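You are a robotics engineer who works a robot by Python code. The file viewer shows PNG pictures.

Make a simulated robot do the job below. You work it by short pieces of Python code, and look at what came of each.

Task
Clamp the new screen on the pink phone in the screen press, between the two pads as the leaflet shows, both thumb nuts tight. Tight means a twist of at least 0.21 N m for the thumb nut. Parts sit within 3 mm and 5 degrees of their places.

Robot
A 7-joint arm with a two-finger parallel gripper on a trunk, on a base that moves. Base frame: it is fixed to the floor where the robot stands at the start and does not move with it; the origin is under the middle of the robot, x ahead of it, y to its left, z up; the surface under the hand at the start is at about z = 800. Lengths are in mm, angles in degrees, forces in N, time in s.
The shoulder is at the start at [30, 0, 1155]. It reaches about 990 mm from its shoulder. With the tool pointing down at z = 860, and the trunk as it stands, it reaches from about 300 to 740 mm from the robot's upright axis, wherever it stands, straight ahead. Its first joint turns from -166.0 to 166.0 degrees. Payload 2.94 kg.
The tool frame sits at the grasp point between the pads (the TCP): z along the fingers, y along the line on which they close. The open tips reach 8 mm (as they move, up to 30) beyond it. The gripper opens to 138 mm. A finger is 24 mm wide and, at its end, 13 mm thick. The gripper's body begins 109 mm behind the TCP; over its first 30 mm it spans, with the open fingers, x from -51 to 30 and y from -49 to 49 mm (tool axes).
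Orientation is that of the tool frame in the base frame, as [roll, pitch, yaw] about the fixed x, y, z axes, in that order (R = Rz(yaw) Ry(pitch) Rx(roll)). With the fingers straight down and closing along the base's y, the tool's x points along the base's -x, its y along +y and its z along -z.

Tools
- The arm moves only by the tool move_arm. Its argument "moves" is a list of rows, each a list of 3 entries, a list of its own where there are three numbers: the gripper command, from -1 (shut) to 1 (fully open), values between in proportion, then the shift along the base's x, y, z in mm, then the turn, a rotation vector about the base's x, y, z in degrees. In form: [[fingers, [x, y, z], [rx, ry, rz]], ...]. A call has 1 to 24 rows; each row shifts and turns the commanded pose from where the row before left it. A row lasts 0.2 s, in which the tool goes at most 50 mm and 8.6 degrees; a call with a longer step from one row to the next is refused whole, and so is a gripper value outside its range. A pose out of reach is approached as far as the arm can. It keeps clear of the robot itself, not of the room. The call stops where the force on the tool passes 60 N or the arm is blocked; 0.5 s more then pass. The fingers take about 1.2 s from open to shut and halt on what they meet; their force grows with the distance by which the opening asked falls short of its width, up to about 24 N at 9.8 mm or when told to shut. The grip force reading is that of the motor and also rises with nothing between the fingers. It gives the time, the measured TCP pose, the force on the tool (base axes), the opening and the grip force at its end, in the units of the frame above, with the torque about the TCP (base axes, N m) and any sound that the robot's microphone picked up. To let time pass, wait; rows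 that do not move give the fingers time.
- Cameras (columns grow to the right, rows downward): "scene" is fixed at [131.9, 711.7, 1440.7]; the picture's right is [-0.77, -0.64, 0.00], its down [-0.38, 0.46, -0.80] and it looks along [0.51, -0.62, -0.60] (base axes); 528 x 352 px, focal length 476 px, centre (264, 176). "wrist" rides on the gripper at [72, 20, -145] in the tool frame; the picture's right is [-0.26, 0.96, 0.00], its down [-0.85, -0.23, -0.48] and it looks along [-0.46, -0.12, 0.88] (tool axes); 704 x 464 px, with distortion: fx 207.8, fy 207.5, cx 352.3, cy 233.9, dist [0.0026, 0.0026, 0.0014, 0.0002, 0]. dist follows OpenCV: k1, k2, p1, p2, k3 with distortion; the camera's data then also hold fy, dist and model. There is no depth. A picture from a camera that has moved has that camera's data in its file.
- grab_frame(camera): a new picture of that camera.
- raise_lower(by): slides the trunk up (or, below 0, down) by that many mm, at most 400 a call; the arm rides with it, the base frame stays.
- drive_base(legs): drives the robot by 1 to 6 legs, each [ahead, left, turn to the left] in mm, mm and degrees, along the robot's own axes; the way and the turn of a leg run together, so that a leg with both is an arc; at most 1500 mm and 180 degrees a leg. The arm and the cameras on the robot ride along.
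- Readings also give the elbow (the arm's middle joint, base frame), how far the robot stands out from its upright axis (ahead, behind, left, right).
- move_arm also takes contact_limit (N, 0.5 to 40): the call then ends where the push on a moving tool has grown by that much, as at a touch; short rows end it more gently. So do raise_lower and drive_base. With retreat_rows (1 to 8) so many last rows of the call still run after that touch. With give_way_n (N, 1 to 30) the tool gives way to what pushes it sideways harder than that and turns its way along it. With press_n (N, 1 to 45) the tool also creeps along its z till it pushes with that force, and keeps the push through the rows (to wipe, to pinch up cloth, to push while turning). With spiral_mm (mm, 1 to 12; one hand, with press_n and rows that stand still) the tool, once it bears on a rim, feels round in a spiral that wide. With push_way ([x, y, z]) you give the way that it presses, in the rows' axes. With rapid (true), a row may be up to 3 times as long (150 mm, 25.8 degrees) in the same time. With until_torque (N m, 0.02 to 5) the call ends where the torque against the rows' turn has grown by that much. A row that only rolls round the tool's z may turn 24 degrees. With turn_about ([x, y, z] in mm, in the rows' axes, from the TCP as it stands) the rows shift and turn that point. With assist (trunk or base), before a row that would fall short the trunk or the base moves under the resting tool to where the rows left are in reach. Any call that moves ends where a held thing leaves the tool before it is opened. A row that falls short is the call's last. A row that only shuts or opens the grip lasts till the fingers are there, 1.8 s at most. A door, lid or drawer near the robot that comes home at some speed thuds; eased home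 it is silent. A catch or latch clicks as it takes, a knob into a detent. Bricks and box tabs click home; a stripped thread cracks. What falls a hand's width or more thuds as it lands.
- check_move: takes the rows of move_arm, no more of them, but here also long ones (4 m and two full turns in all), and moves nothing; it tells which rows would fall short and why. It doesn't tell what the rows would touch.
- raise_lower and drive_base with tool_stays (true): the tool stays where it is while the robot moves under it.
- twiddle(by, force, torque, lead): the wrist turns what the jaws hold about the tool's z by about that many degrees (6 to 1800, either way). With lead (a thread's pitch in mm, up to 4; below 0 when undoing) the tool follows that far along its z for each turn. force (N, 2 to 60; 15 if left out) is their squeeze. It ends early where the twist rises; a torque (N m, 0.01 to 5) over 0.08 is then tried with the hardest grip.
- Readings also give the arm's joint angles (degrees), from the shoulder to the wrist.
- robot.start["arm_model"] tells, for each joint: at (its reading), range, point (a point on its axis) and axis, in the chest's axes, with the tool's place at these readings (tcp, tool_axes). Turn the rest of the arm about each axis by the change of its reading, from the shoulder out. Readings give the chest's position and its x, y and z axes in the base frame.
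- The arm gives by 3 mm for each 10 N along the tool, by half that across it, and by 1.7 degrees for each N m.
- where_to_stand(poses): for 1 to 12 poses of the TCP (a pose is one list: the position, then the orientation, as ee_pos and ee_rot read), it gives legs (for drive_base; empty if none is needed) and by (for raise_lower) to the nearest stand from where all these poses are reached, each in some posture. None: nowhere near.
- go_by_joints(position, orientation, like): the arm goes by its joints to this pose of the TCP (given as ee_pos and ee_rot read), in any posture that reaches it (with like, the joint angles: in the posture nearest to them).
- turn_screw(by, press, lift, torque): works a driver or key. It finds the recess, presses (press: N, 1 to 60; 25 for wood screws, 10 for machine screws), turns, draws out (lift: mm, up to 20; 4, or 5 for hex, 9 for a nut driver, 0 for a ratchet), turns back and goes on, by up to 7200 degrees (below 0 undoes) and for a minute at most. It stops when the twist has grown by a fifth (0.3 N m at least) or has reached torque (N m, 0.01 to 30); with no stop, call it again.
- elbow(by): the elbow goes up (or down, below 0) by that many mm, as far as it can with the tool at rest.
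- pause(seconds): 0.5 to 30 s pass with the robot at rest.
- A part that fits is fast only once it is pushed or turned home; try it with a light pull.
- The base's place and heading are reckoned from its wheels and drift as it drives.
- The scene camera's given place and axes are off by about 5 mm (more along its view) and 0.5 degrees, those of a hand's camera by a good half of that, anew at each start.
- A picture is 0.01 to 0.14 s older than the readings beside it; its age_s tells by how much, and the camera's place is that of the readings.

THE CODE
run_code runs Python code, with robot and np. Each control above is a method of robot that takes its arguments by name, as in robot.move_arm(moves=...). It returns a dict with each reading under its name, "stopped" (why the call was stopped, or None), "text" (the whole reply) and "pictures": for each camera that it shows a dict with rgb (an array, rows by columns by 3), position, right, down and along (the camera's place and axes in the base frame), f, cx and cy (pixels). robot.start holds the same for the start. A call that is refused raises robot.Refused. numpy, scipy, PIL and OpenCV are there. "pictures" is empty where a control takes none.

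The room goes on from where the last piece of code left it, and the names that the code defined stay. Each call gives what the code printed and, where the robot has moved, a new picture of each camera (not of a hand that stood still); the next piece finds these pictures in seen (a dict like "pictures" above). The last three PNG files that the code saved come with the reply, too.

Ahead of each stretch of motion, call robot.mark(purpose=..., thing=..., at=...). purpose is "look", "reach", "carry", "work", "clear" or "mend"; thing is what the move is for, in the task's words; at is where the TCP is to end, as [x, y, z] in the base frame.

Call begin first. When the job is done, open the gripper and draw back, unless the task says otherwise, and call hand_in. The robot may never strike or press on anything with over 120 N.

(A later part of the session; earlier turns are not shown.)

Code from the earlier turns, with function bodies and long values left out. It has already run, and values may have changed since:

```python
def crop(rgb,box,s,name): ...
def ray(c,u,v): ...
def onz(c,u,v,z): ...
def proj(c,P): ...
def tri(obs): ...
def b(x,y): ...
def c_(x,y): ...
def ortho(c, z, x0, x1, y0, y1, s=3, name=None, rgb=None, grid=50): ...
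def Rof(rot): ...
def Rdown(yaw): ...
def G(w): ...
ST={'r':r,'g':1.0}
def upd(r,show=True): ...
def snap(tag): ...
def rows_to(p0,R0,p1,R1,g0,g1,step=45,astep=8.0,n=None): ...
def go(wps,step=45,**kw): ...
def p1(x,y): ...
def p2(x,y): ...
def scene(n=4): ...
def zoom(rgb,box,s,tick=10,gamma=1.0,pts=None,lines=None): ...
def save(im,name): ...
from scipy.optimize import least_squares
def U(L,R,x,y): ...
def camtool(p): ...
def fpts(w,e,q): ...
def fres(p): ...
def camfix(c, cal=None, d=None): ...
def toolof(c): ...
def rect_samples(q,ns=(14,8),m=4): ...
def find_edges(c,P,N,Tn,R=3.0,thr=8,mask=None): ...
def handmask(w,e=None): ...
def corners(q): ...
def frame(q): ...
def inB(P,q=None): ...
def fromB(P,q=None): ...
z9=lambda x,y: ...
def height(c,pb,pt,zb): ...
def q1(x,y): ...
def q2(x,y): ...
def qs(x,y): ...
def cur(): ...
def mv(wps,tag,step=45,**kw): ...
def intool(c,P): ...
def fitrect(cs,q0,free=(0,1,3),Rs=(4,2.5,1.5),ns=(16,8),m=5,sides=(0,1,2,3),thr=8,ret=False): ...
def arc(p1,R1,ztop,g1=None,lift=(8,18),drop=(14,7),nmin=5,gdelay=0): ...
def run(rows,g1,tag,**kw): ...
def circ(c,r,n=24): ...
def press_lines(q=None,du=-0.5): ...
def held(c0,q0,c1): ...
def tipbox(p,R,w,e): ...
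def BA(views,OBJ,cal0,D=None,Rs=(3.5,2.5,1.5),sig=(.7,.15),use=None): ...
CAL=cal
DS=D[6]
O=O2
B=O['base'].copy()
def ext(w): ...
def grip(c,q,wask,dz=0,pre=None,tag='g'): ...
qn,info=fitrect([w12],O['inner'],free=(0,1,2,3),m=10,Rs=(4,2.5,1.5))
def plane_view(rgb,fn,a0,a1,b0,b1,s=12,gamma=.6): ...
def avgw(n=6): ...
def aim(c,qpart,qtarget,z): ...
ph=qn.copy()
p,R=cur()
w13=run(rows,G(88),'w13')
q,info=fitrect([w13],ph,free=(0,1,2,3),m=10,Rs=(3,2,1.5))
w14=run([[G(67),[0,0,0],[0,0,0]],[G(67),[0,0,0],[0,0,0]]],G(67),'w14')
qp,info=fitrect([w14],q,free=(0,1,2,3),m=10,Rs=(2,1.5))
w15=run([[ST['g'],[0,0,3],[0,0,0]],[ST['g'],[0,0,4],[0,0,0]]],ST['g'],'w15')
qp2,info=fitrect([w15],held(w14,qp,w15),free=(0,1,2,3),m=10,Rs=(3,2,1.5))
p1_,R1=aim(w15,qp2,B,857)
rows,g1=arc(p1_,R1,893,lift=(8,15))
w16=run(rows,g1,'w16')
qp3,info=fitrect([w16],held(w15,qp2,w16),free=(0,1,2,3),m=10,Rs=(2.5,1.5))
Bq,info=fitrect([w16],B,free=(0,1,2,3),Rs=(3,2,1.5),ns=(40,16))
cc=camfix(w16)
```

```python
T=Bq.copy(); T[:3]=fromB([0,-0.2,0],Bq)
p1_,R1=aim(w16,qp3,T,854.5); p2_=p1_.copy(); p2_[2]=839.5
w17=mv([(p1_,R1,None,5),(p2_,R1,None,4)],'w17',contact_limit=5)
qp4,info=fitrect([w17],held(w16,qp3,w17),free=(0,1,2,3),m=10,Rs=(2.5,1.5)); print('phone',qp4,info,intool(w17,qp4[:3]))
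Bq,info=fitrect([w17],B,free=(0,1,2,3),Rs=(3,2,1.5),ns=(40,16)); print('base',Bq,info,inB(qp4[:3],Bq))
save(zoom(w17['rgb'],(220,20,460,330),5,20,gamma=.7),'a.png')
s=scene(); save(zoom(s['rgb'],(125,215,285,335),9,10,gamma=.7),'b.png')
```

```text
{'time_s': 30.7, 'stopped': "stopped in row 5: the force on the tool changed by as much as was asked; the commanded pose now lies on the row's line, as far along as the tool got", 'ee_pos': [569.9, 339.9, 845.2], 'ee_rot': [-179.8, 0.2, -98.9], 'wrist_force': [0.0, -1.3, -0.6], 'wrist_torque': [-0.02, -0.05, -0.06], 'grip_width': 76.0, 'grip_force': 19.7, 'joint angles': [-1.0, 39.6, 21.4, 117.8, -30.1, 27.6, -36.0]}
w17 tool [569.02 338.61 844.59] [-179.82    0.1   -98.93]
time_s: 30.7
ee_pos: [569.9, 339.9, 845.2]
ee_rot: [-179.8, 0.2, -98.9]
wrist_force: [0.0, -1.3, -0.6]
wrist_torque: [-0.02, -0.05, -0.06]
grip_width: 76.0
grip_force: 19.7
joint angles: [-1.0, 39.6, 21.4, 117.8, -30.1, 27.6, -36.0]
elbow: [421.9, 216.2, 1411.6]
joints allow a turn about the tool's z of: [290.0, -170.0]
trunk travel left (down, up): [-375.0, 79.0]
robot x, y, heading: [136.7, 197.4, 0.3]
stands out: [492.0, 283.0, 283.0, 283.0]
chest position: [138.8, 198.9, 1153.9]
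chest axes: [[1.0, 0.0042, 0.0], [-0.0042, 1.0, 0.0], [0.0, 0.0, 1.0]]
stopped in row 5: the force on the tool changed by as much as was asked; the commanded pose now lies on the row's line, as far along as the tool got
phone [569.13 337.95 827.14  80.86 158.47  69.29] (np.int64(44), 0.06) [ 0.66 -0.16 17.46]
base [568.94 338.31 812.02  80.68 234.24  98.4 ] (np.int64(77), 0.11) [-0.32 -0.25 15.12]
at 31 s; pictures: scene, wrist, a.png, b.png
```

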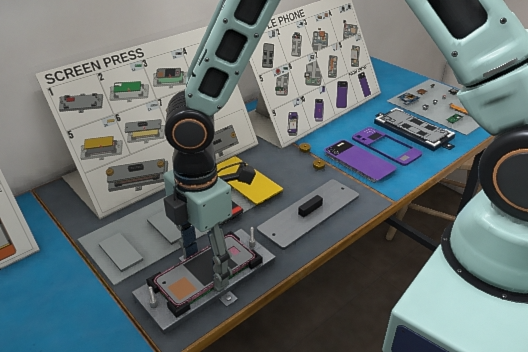

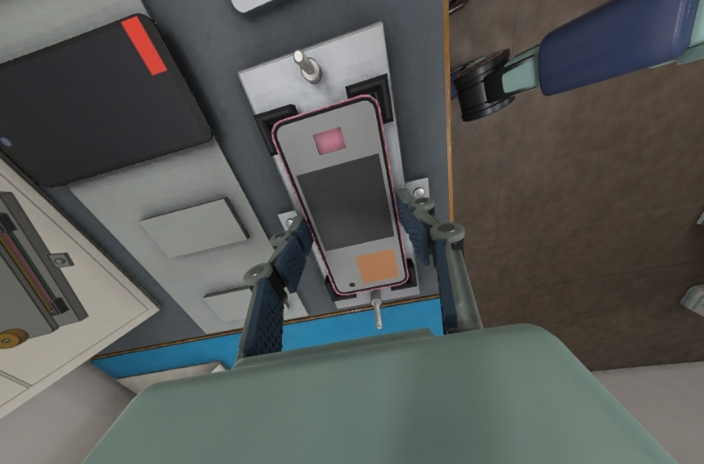

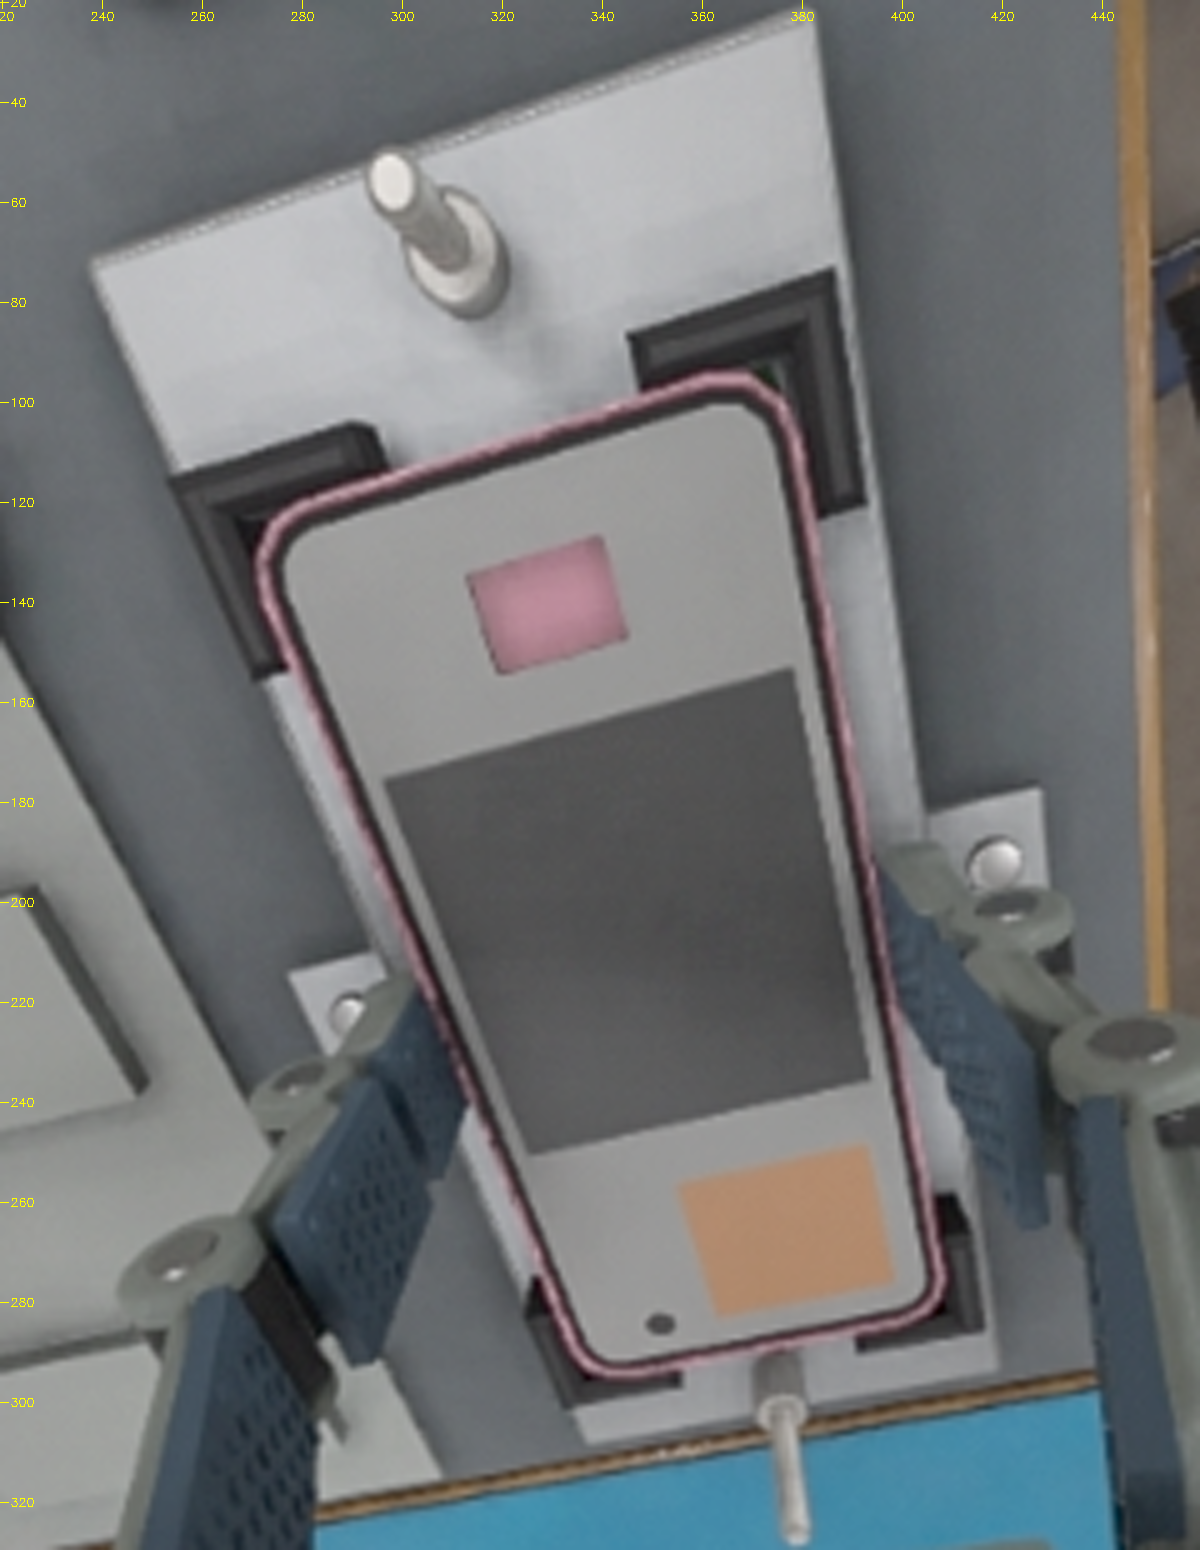

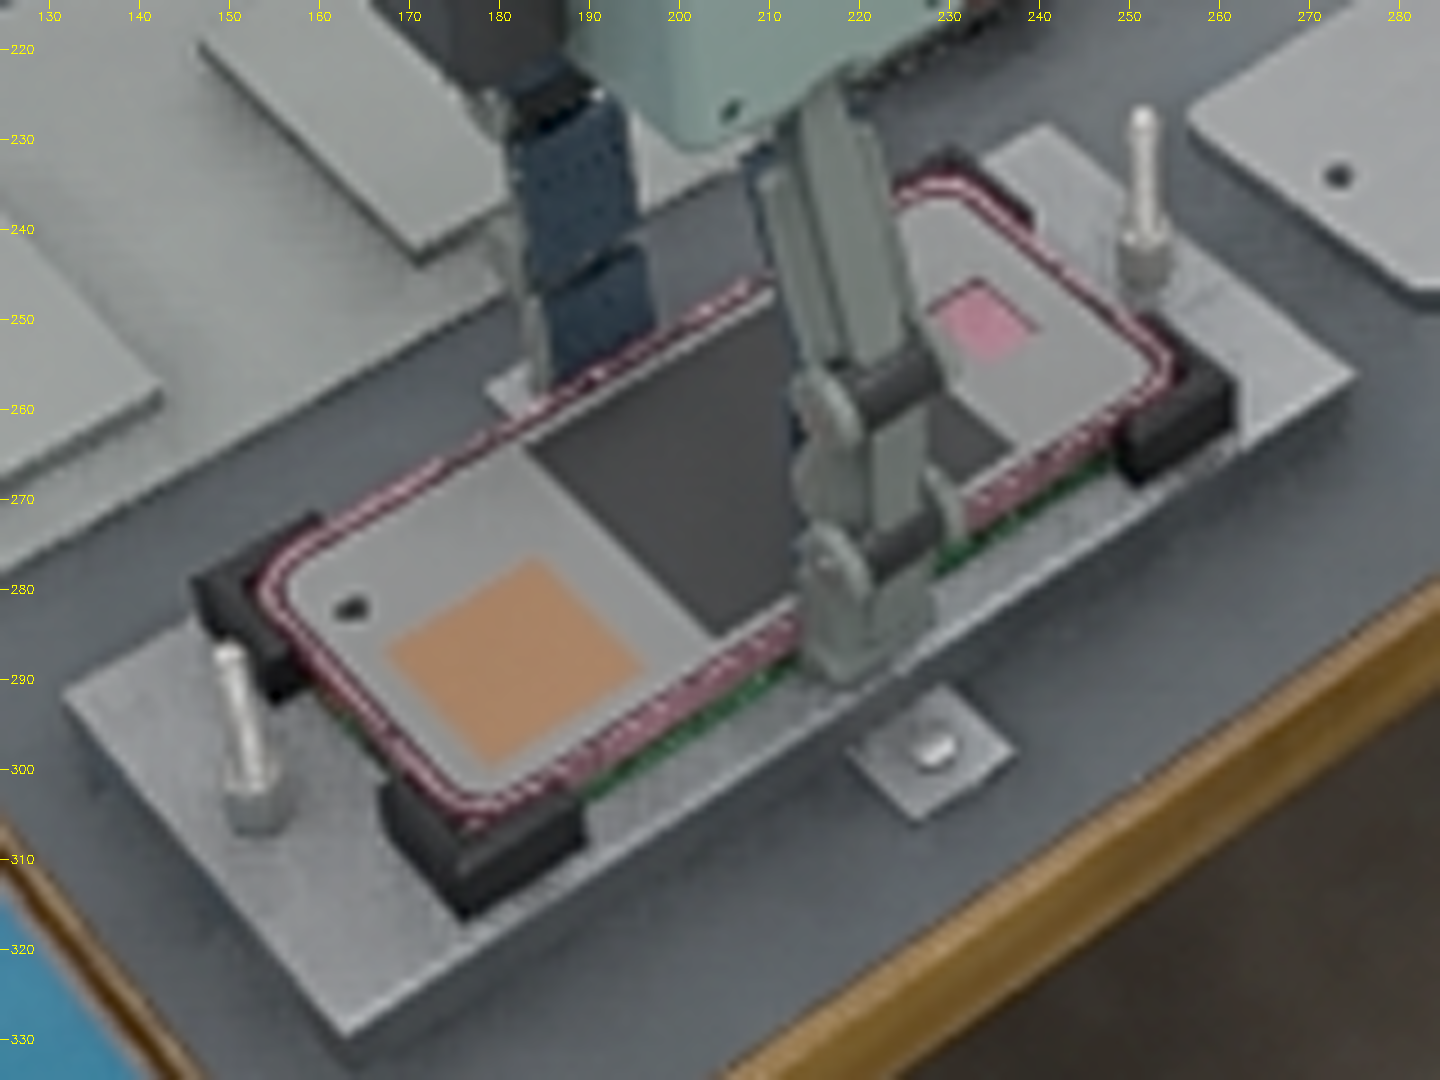

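```python
robot.mark(purpose="clear",thing="pink phone",at=[569,338,845])
w18=run([[G(86),[0,0,0],[0,0,0]]],G(86),'w18')
def fit6(c,q0,m=10,Rs=(3,2,1.5),ns=(20,10),sides=(0,1,2,3),thr=8):
    """rect with two tilts; returns q, (pitch along length, roll)"""
    cc=camfix(c,CAL,None if 'dist' in c else DS); mk=handmask(c['w']) if 'dist' in c else None
    x=np.r_[q0[:4],0,0]
    def S(x):
        q=np.r_[x[:4],q0[4:]]; P,N,Tn,sid=rect_samples(q,ns,m); L=inB(P,q); P=P.copy(); P[:,2]+=L[:,0]*np.radians(x[4])+L[:,1]*np.radians(x[5]); return P,N,Tn,sid
    for R in Rs:
        P,N,Tn,sid=S(x); e,n,ok=find_edges(cc,P,N,Tn,R,thr,mk); ok&=np.isin(sid,sides)
        s=least_squares(lambda y:np.r_[((proj(cc,S(y)[0])-e)*n).sum(1)[ok],y[4:]*.05],x,loss='cauchy',f_scale=.3); x=s.x
    return np.r_[x[:4],q0[4:]],x[4:],(int(ok.sum()),round(float(np.median(abs(s.fun))),2))
Bq,tb,info=fit6(w18,B,m=5,ns=(40,16)); print('base',Bq,tb,info)
q0=qp4.copy(); q0[2]-=3
qp5,tp,info=fit6(w18,q0); print('phone',qp5,tp,info,inB(qp5[:3],Bq))
print('held was',fit6(w17,qp4))
s=scene(); save(zoom(s['rgb'],(125,215,285,335),9,10,gamma=.7),'b.png')
```

```text
{'time_s': 31.3, 'stopped': None, 'ee_pos': [569.9, 339.9, 845.2], 'ee_rot': [-179.7, 0.2, -98.9], 'wrist_force': [-0.6, 0.2, -0.5], 'wrist_torque': [0.0, 0.01, 0.02], 'grip_width': 86.1, 'grip_force': 0.1, 'joint angles': [-1.0, 39.5, 21.3, 117.9, -30.1, 27.5, -35.9]}
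w18 tool [569.03 338.58 844.5 ] [-179.77    0.1   -98.92]
base [569.08 338.44 812.19  80.67 234.24  98.4 ] [-0.18  0.18] (82, 0.09)
phone [569.1  337.97 824.08  80.89 158.47  69.29] [-0.19 -0.02] (60, 0.05) [-0.45 -0.09 11.89]
held was (array([569.08, 337.98, 827.2 ,  80.85, 158.47,  69.29]), array([-0.15, -0.37]), (56, 0.05))
at 31 s; pictures: scene, wrist, b.png
```

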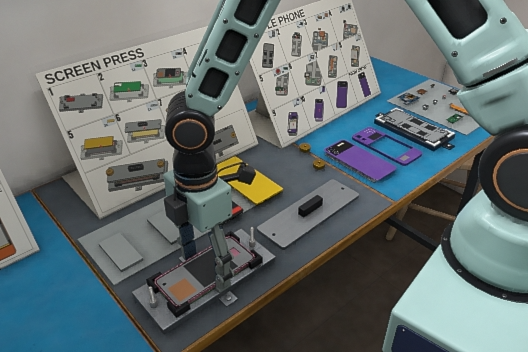

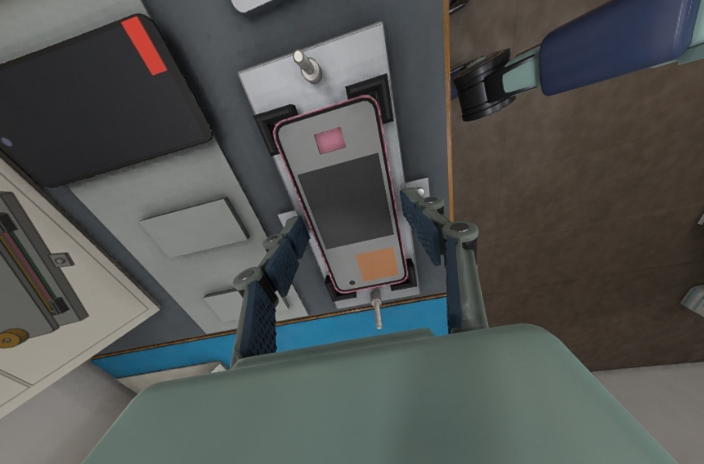

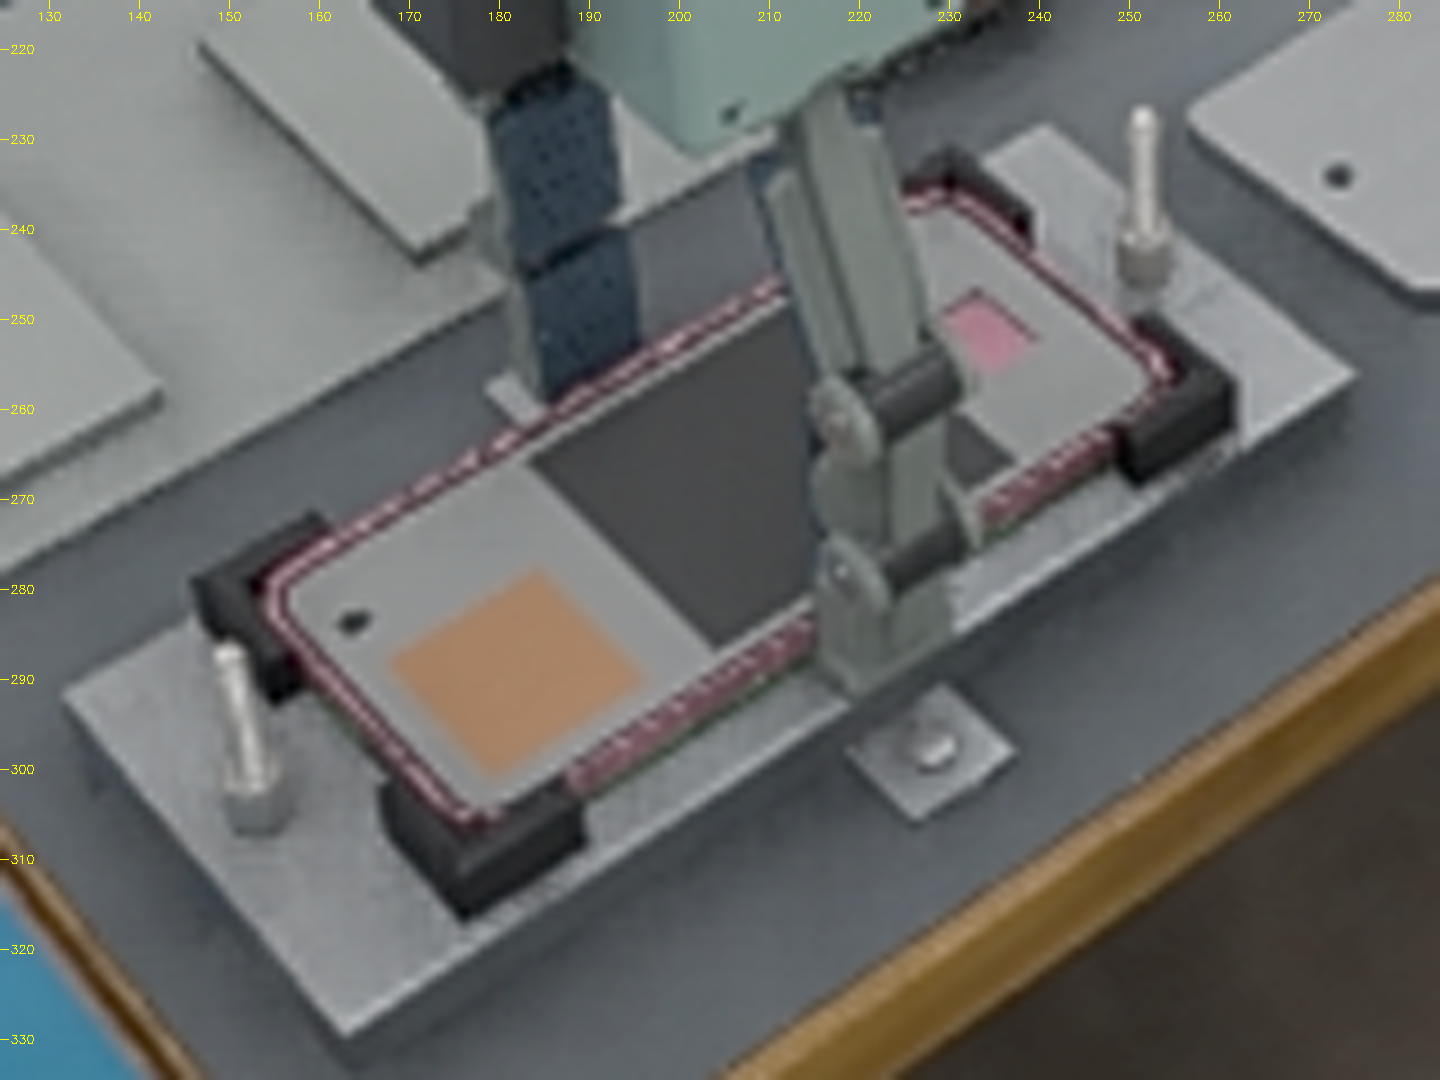

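```python
PH=inB(qp5[:3],Bq); PHyaw=qp5[3]-Bq[3]
sc=O['screen']
robot.mark(purpose="reach",thing="new screen",at=[714,191,835])
rows,g1=arc([sc[0],sc[1],834.6],180+sc[3],888,lift=(8,16),drop=(15,10,5))
w19=run(rows,g1,'w19')
q,info=fitrect([w19],sc,free=(0,1,2,3),m=9,Rs=(3,2,1.5)); print(q,info,intool(w19,q[:3]))
qt,info=fitrect([w19],O['tab'],free=(0,1,2,3),m=2.5,ns=(6,8),Rs=(3,2,1.5)); print(qt,info,intool(w19,qt[:3]))
qy,info=fitrect([w19],O['yellow'],free=(0,1,2,3),Rs=(3,2,1.5)); print(qy,info,intool(w19,qy[:3]))
cc=camfix(w19)
save(zoom(w19['rgb'],(230,60,470,310),5,10,gamma=.6,lines=[proj(cc,corners(q))]),'a.png')
```

```text
{'time_s': 34.9, 'stopped': None, 'ee_pos': [716.2, 193.0, 833.4], 'ee_rot': [-179.9, 0.1, 170.6], 'wrist_force': [0.4, -0.1, 0.2], 'wrist_torque': [0.0, 0.0, 0.04], 'grip_width': 86.1, 'grip_force': 0.1, 'joint angles': [2.9, 50.8, 2.8, 90.1, -3.7, 39.2, 11.4]}
w19 tool [715.72 191.41 835.  ] [-179.88   -0.04  170.59]
[713.82 191.43 813.52  -9.39 161.59  72.54] (np.int64(48), 0.06) [ 1.86 -0.24 21.48]
[644.23 180.56 812.82  -9.37  11.58  26.3 ] (np.int64(28), 0.02) [ 68.74 -22.34  22.27]
[697.53  89.48 815.37  -9.35 165.35  75.97] (np.int64(31), 0.06) [   1.26 -103.49   19.85]
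at 35 s; pictures: scene, wrist, a.png
```

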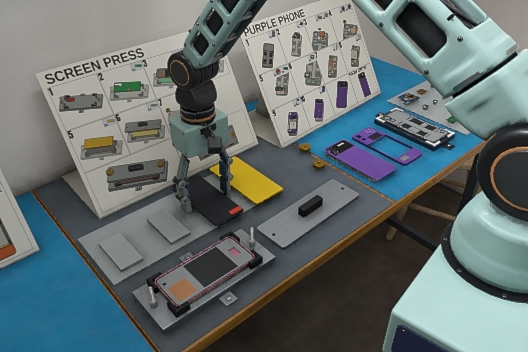

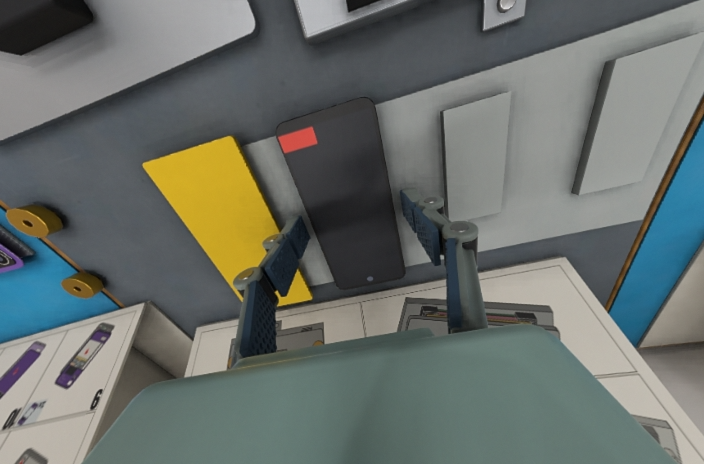

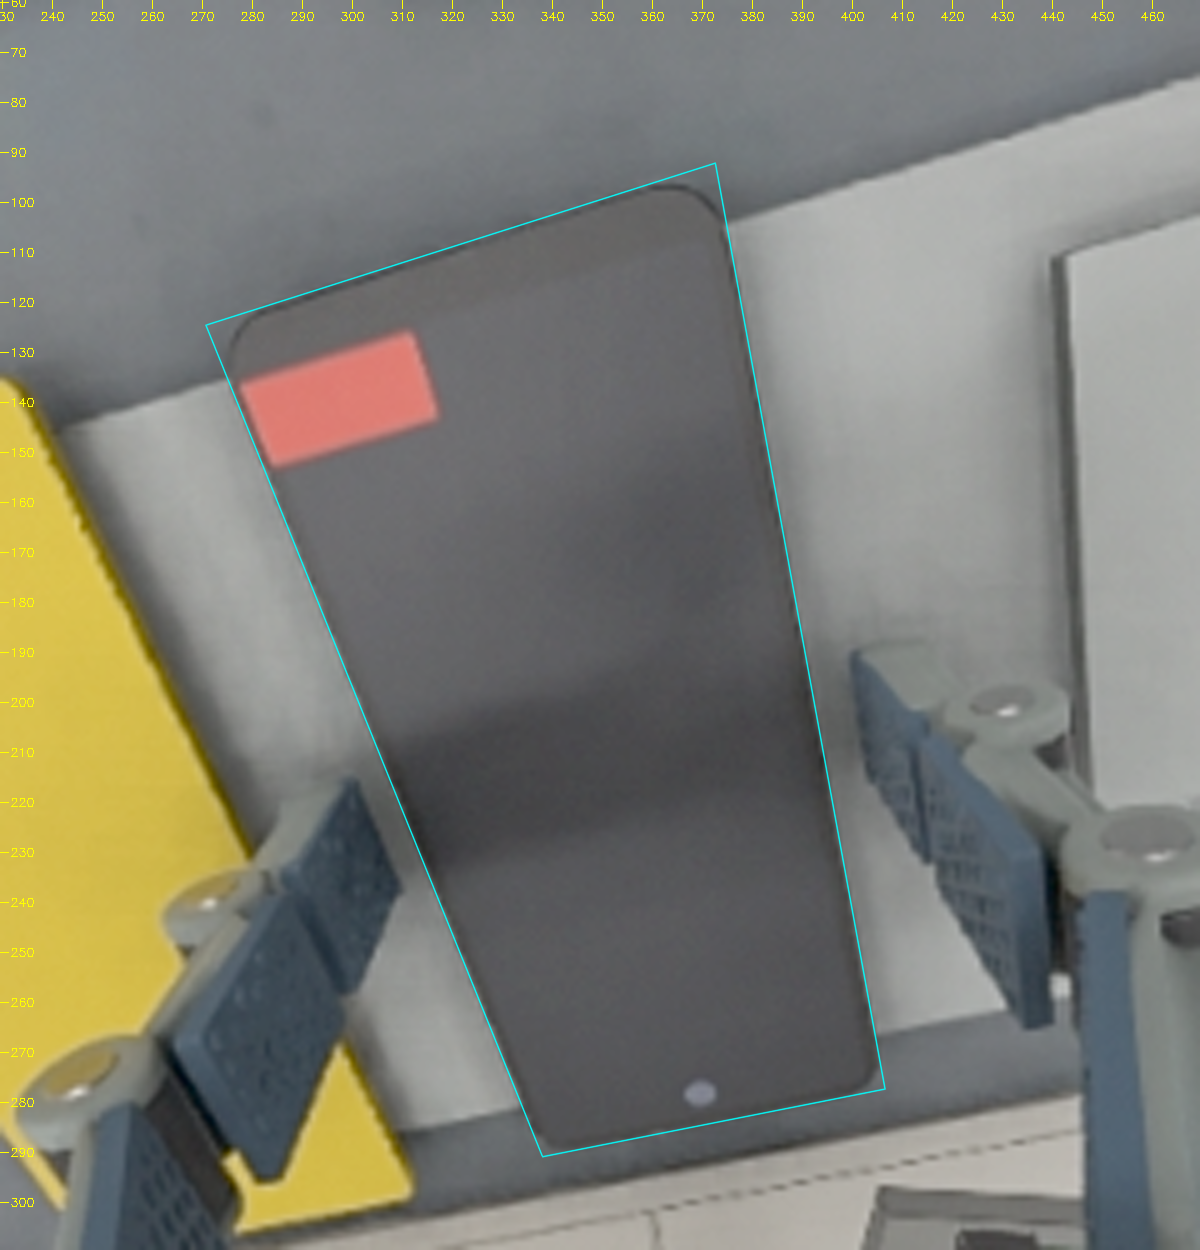

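```python
w20=run([[G(65),[0,0,0],[0,0,0]],[G(65),[0,0,0],[0,0,0]]],G(65),'w20')
qs0,info=fitrect([w20],q,free=(0,1,2,3),m=9,Rs=(2,1.5)); print(qs0,info,intool(w20,qs0[:3]))
robot.mark(purpose="carry",thing="new screen",at=[569,337,853])
w21=run([[ST['g'],[0,0,3],[0,0,0]],[ST['g'],[0,0,4],[0,0,0]]],ST['g'],'w21')
qs1,info=fitrect([w21],held(w20,qs0,w21),free=(0,1,2,3),m=9,Rs=(3,2,1.5)); print(qs1,info,intool(w21,qs1[:3]))
print(fit6(w20,qs0,m=9),fit6(w21,qs1,m=9))
save(np.hstack([zoom(c['rgb'],(250,80,440,310),4,20,gamma=.7) for c in (w20,w21)]),'a.png')
```

```text
{'time_s': 35.9, 'stopped': None, 'ee_pos': [715.5, 192.2, 835.1], 'ee_rot': [-179.8, 0.1, 170.6], 'wrist_force': [0.5, -0.1, -0.5], 'wrist_torque': [-0.01, 0.01, -0.01], 'grip_width': 72.8, 'grip_force': 15.4, 'joint angles': [2.8, 50.7, 2.8, 90.1, -3.7, 39.3, 11.4]}
w20 tool [715.83 190.96 834.38] [-179.87    0.03  170.68]
[714.08 191.2  811.91  -9.28 161.59  72.54] (np.int64(40), 0.05) [ 1.78  0.01 22.47]
{'time_s': 36.7, 'stopped': None, 'ee_pos': [715.3, 191.6, 840.3], 'ee_rot': [-179.9, 0.1, 170.6], 'wrist_force': [0.1, 0.3, -0.7], 'wrist_torque': [0.04, 0.0, 0.0], 'grip_width': 72.8, 'grip_force': 15.6, 'joint angles': [2.9, 50.0, 2.9, 90.3, -3.6, 39.9, 11.3]}
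w21 tool [716.27 191.36 840.98] [-179.85    0.02  170.63]
[714.5  191.61 818.44  -9.33 161.59  72.54] (np.int64(31), 0.07) [ 1.8   0.01 22.54]
(array([714.08, 191.15, 812.07,  -9.27, 161.59,  72.54]), array([-0.13,  0.38]), (50, 0.05)) (array([714.51, 191.5 , 818.72,  -9.35, 161.59,  72.54]), array([-0.31,  0.78]), (40, 0.05))
at 37 s; pictures: scene, wrist, a.png
```

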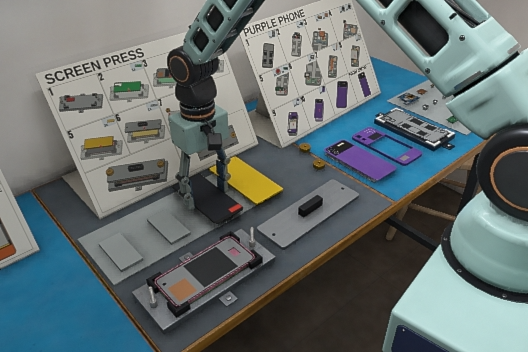

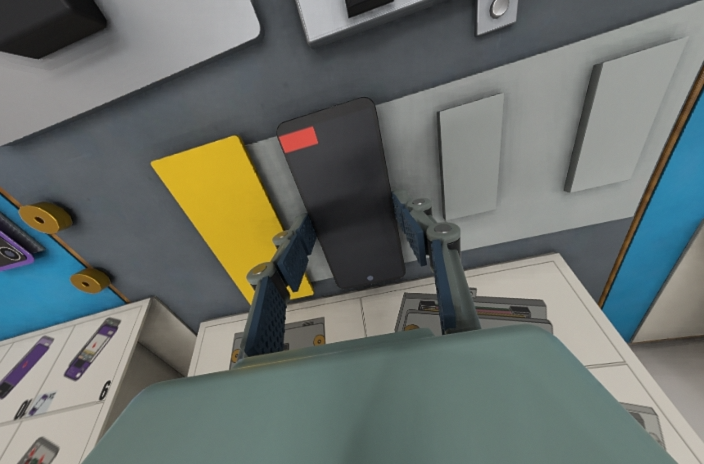

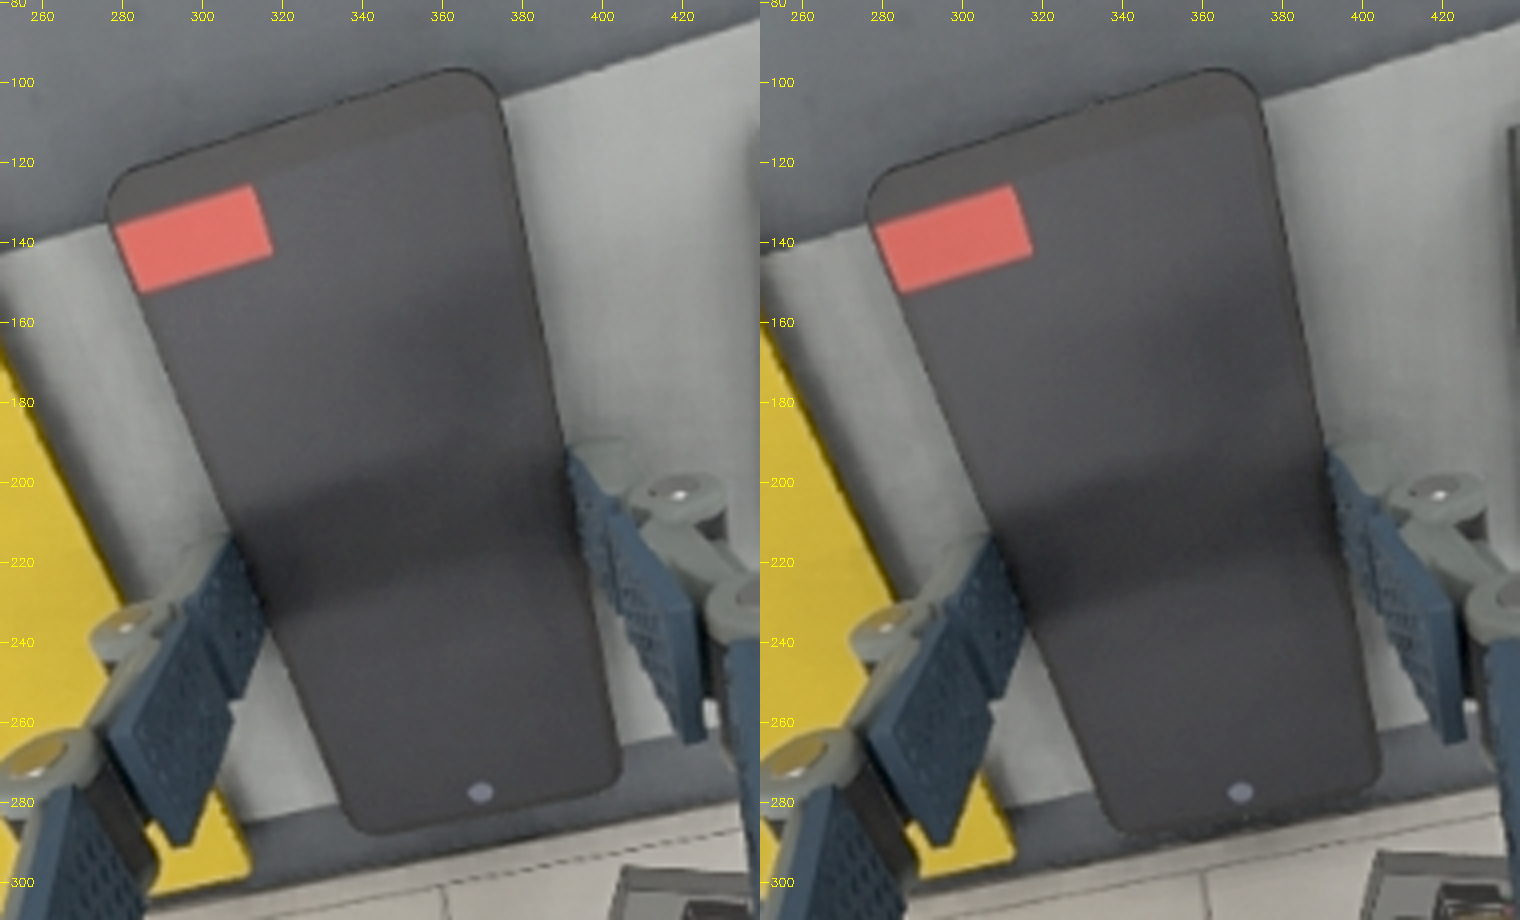

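```python
T=B.copy(); T[:3]=fromB(PH,B); T[3]+=PHyaw
p1_,R1=aim(w21,qs1,T,861); print(p1_,R1.as_euler('xyz',degrees=True))
rows,g1=arc(p1_,R1,895,lift=(8,16,18))
print(np.sum([r_[2] for r_ in rows],0),len(rows))
w22=run(rows,g1,'w22')
qs2=held(w21,qs1,w22)
q_,info=fitrect([w22],qs2,free=(0,1,2,3),m=9,Rs=(1.5,1.2)); print('screen',qs2,q_,info,intool(w22,q_[:3]))
Bq,info=fitrect([w22],B,free=(0,1,2,3),Rs=(3,2,1.5),ns=(40,16)); print('base',Bq,info,inB(qs2[:3],Bq),PH)
cc=camfix(w22)
save(zoom(w22['rgb'],(220,20,460,330),5,20,gamma=.7,lines=[proj(cc,corners(qs2))]),'a.png')
```

```text
[569.85 338.88 861.  ] [-180.      0.    -99.18]
[ 0.12  0.11 90.19] 16
{'time_s': 40.3, 'stopped': None, 'ee_pos': [568.7, 339.6, 860.2], 'ee_rot': [179.8, 0.0, -99.1], 'wrist_force': [0.8, 0.0, -0.3], 'wrist_torque': [0.0, -0.02, 0.0], 'grip_width': 72.8, 'grip_force': 15.4, 'joint angles': [-0.6, 37.4, 21.9, 117.8, -26.9, 29.7, -38.5]}
w22 tool [569.22 338.66 860.62] [179.71   0.1  -99.17]
screen [568.81 336.94 838.09  80.86 161.59  72.54] [568.82 337.03 837.93  80.7  161.59  72.54] (np.int64(40), 0.12) [ 1.71  0.02 22.69]
base [570.07 338.04 811.99  80.63 234.24  98.4 ] (np.int64(82), 0.12) [-1.29  1.06 26.1 ] [-0.45 -0.09 11.89]
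at 40 s; pictures: scene, wrist, a.png
```

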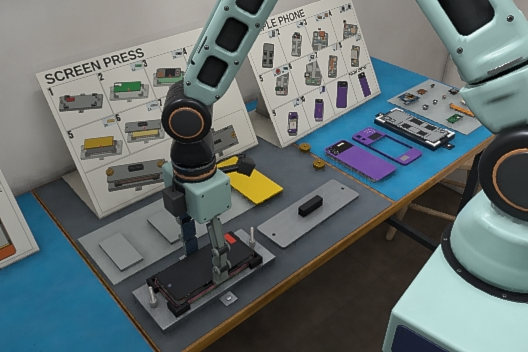

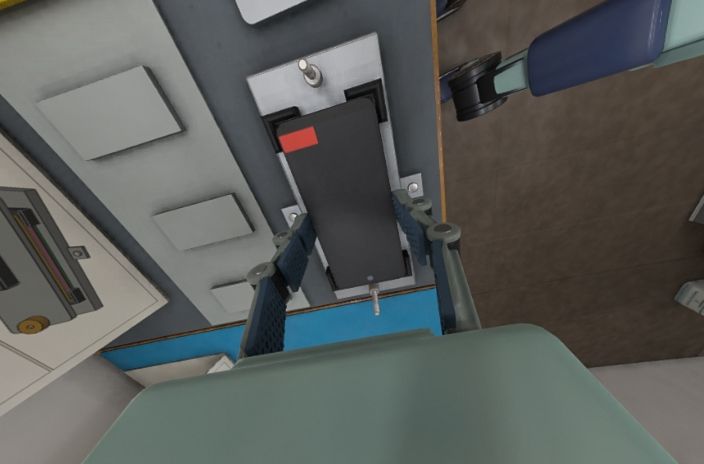

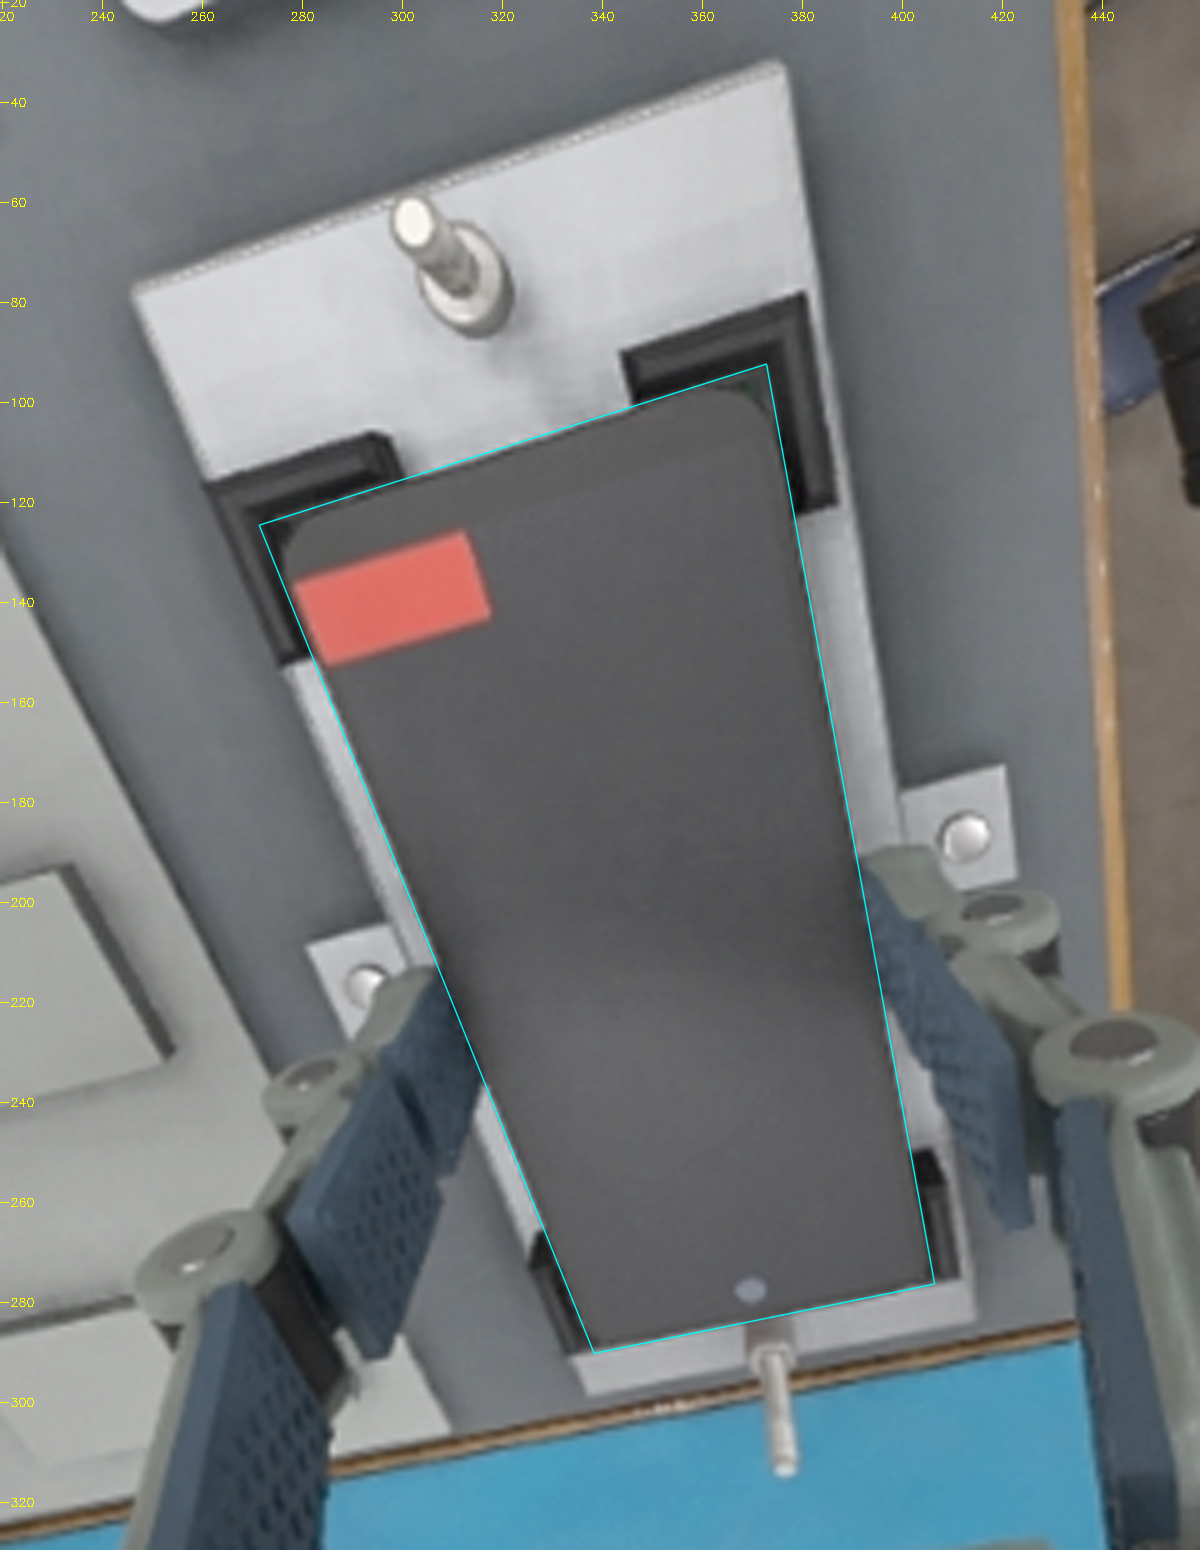

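```python
T=Bq.copy(); T[:3]=fromB(PH,Bq); T[3]+=PHyaw
qs2=(qs2+q_)/2
p1_,R1=aim(w22,qs2,T,858); p2_=p1_.copy(); p2_[2]=849
w23=mv([(p1_,R1,None,5),(p2_,R1,None,3)],'w23',contact_limit=3)
qs3=held(w22,qs2,w23)
q_,info=fitrect([w23],qs3,free=(0,1,2,3),m=9,Rs=(1.5,1.2)); print('screen',qs3,q_,info,intool(w23,q_[:3]))
Bq,info=fitrect([w23],B,free=(0,1,2,3),Rs=(3,2,1.5),ns=(40,16)); print('base',Bq,info,inB(qs3[:3],Bq),PH,PHyaw)
save(zoom(w23['rgb'],(220,20,460,330),5,20,gamma=.7),'a.png')
```

```text
{'time_s': 41.7, 'stopped': "stopped in row 4: the force on the tool changed by as much as was asked; the commanded pose now lies on the row's line, as far along as the tool got", 'ee_pos': [570.2, 339.5, 854.2], 'ee_rot': [-179.7, -0.3, -99.2], 'wrist_force': [1.0, 0.3, 0.7], 'wrist_torque': [0.02, 0.02, 0.02], 'grip_width': 72.8, 'grip_force': 16.0, 'joint angles': [-1.9, 38.3, 20.7, 117.5, -27.8, 28.9, -37.4]}
w23 tool [570.79 339.37 852.87] [-179.77   -0.25  -99.17]
time_s: 41.7
ee_pos: [570.2, 339.5, 854.2]
ee_rot: [-179.7, -0.3, -99.2]
wrist_force: [1.0, 0.3, 0.7]
wrist_torque: [0.02, 0.02, 0.02]
grip_width: 72.8
grip_force: 16.0
joint angles: [-1.9, 38.3, 20.7, 117.5, -27.8, 28.9, -37.4]
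elbow: [416.2, 221.7, 1418.8]
joints allow a turn about the tool's z of: [290.0, -170.0]
trunk travel left (down, up): [-375.0, 79.0]
robot x, y, heading: [136.7, 197.4, 0.3]
stands out: [492.0, 283.0, 283.0, 283.0]
chest position: [138.9, 198.9, 1153.9]
chest axes: [[1.0, 0.0042, -0.0001], [-0.0042, 1.0, 0.0], [0.0001, 0.0, 1.0]]
stopped in row 4: the force on the tool changed by as much as was asked; the commanded pose now lies on the row's line, as far along as the tool got
screen [570.57 337.53 830.26  80.79 161.59  72.54] [570.2  336.88 830.9   80.84 161.59  72.54] (np.int64(31), 0.11) [ 2.46  0.27 21.98]
base [569.14 338.15 810.97  80.69 234.24  98.4 ] (np.int64(77), 0.1) [-0.38 -1.51 19.29] [-0.45 -0.09 11.89] 0.21321768179501532
at 42 s; pictures: scene, wrist, a.png
```

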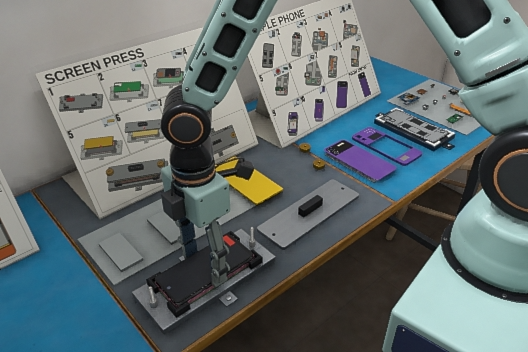

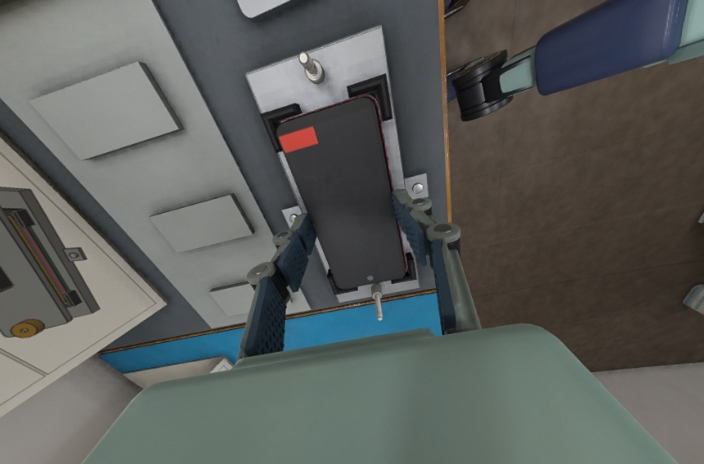

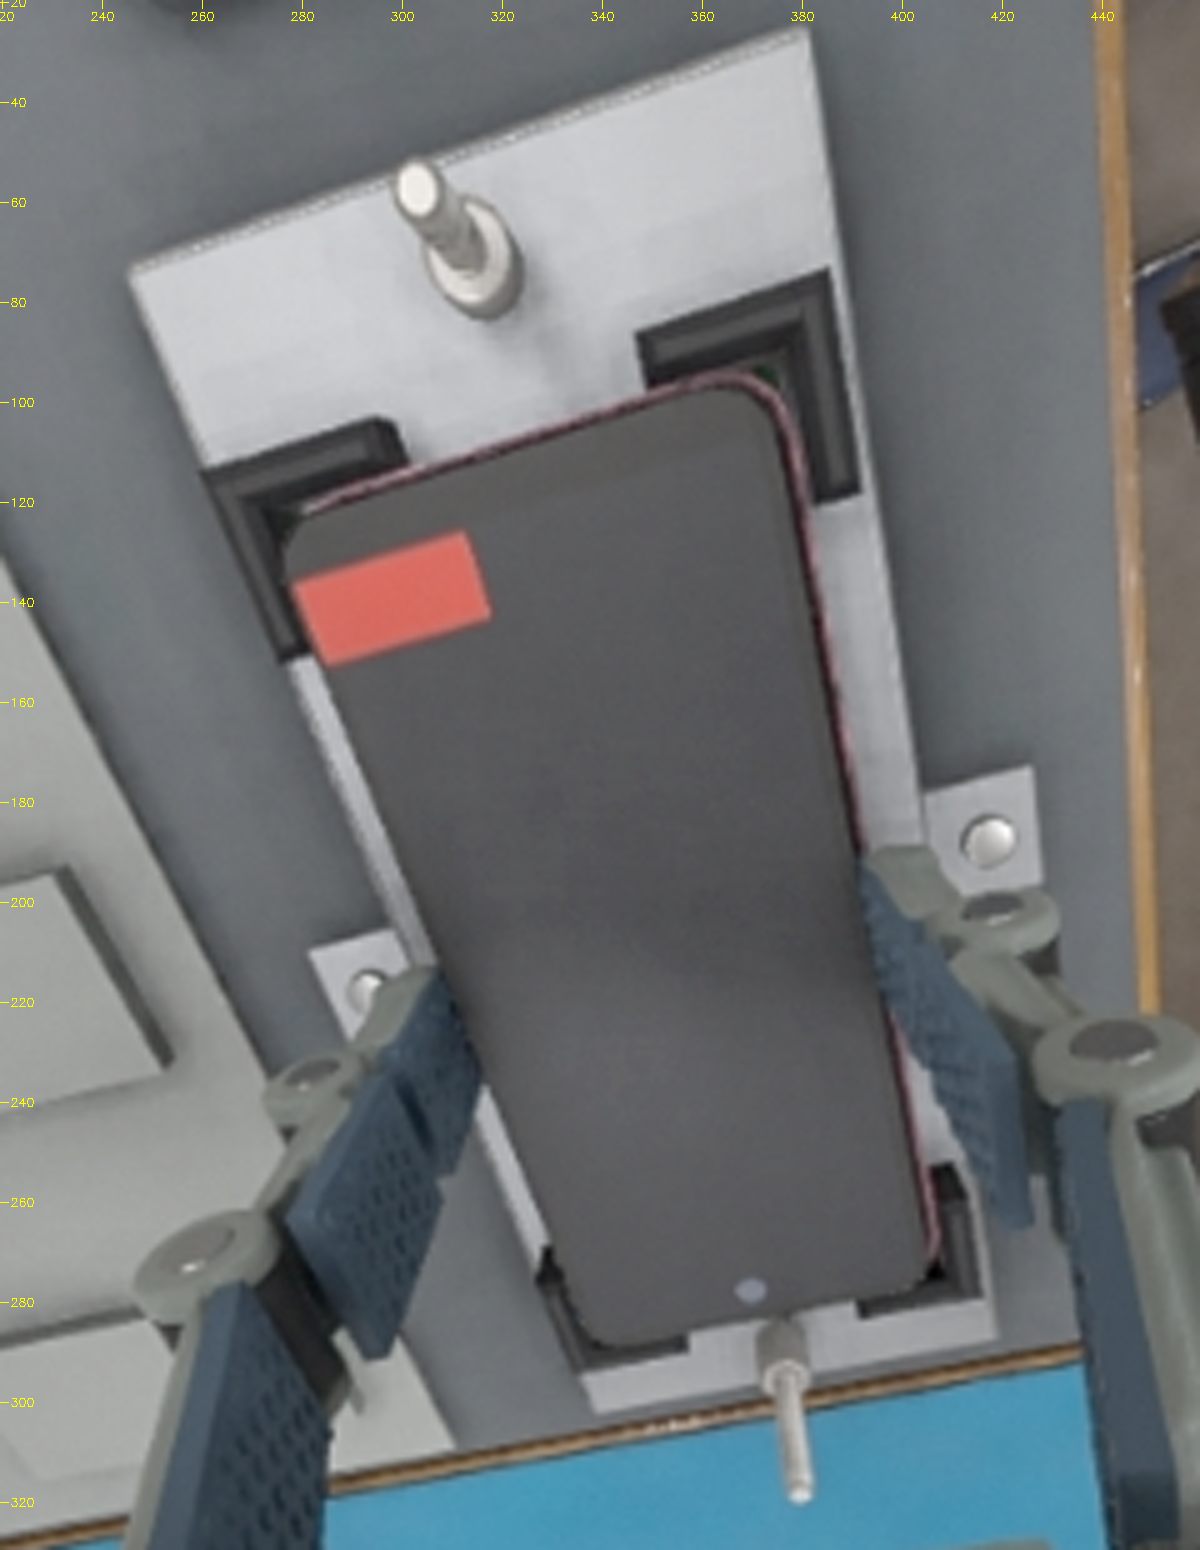

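```python
def rel(c,qheld_c0,c0):
    qh=held(c0,qheld_c0,c); Bq,info=fitrect([c],B,free=(0,1,2,3),Rs=(3,2,1.5),ns=(40,16))
    B6,t6,i6=fit6(c,Bq,m=5,ns=(40,16),Rs=(1.5,1.5))
    print('in press frame',inB(qh[:3],Bq),'yaw',round(qh[3]-Bq[3],2),'| with tilt',inB(qh[:3],B6),t6,info)
    return qh,Bq
qh,Bq=rel(w23,qs2,w22)
d=fromB([0,1.3,0.3],Bq)-Bq[:3]
w24=run([[ST['g'],d.tolist(),[0,0,0]]],ST['g'],'w24')
qh,Bq=rel(w24,qs2,w22)
save(zoom(w24['rgb'],(220,20,460,330),5,20,gamma=.7),'a.png')
```

```text
in press frame [-0.38 -1.51 19.29] yaw 0.1 | with tilt [-0.38 -1.49 19.28] [0.   0.15] (np.int64(77), 0.1)
{'time_s': 42.2, 'stopped': None, 'ee_pos': [567.9, 342.1, 852.4], 'ee_rot': [-179.8, -0.3, -99.1], 'wrist_force': [-0.2, 0.2, -0.3], 'wrist_torque': [0.0, -0.01, -0.04], 'grip_width': 72.8, 'grip_force': 15.8, 'joint angles': [-2.1, 38.1, 20.7, 117.8, -27.8, 28.7, -37.1]}
w24 tool [569.1  340.53 852.84] [-179.86   -0.33  -99.14]
in press frame [ 0.29  1.41 19.11] yaw 0.14 | with tilt [ 0.16  1.44 18.97] [-0.17  0.22] (np.int64(81), 0.1)
at 42 s; pictures: scene, wrist, a.png
```

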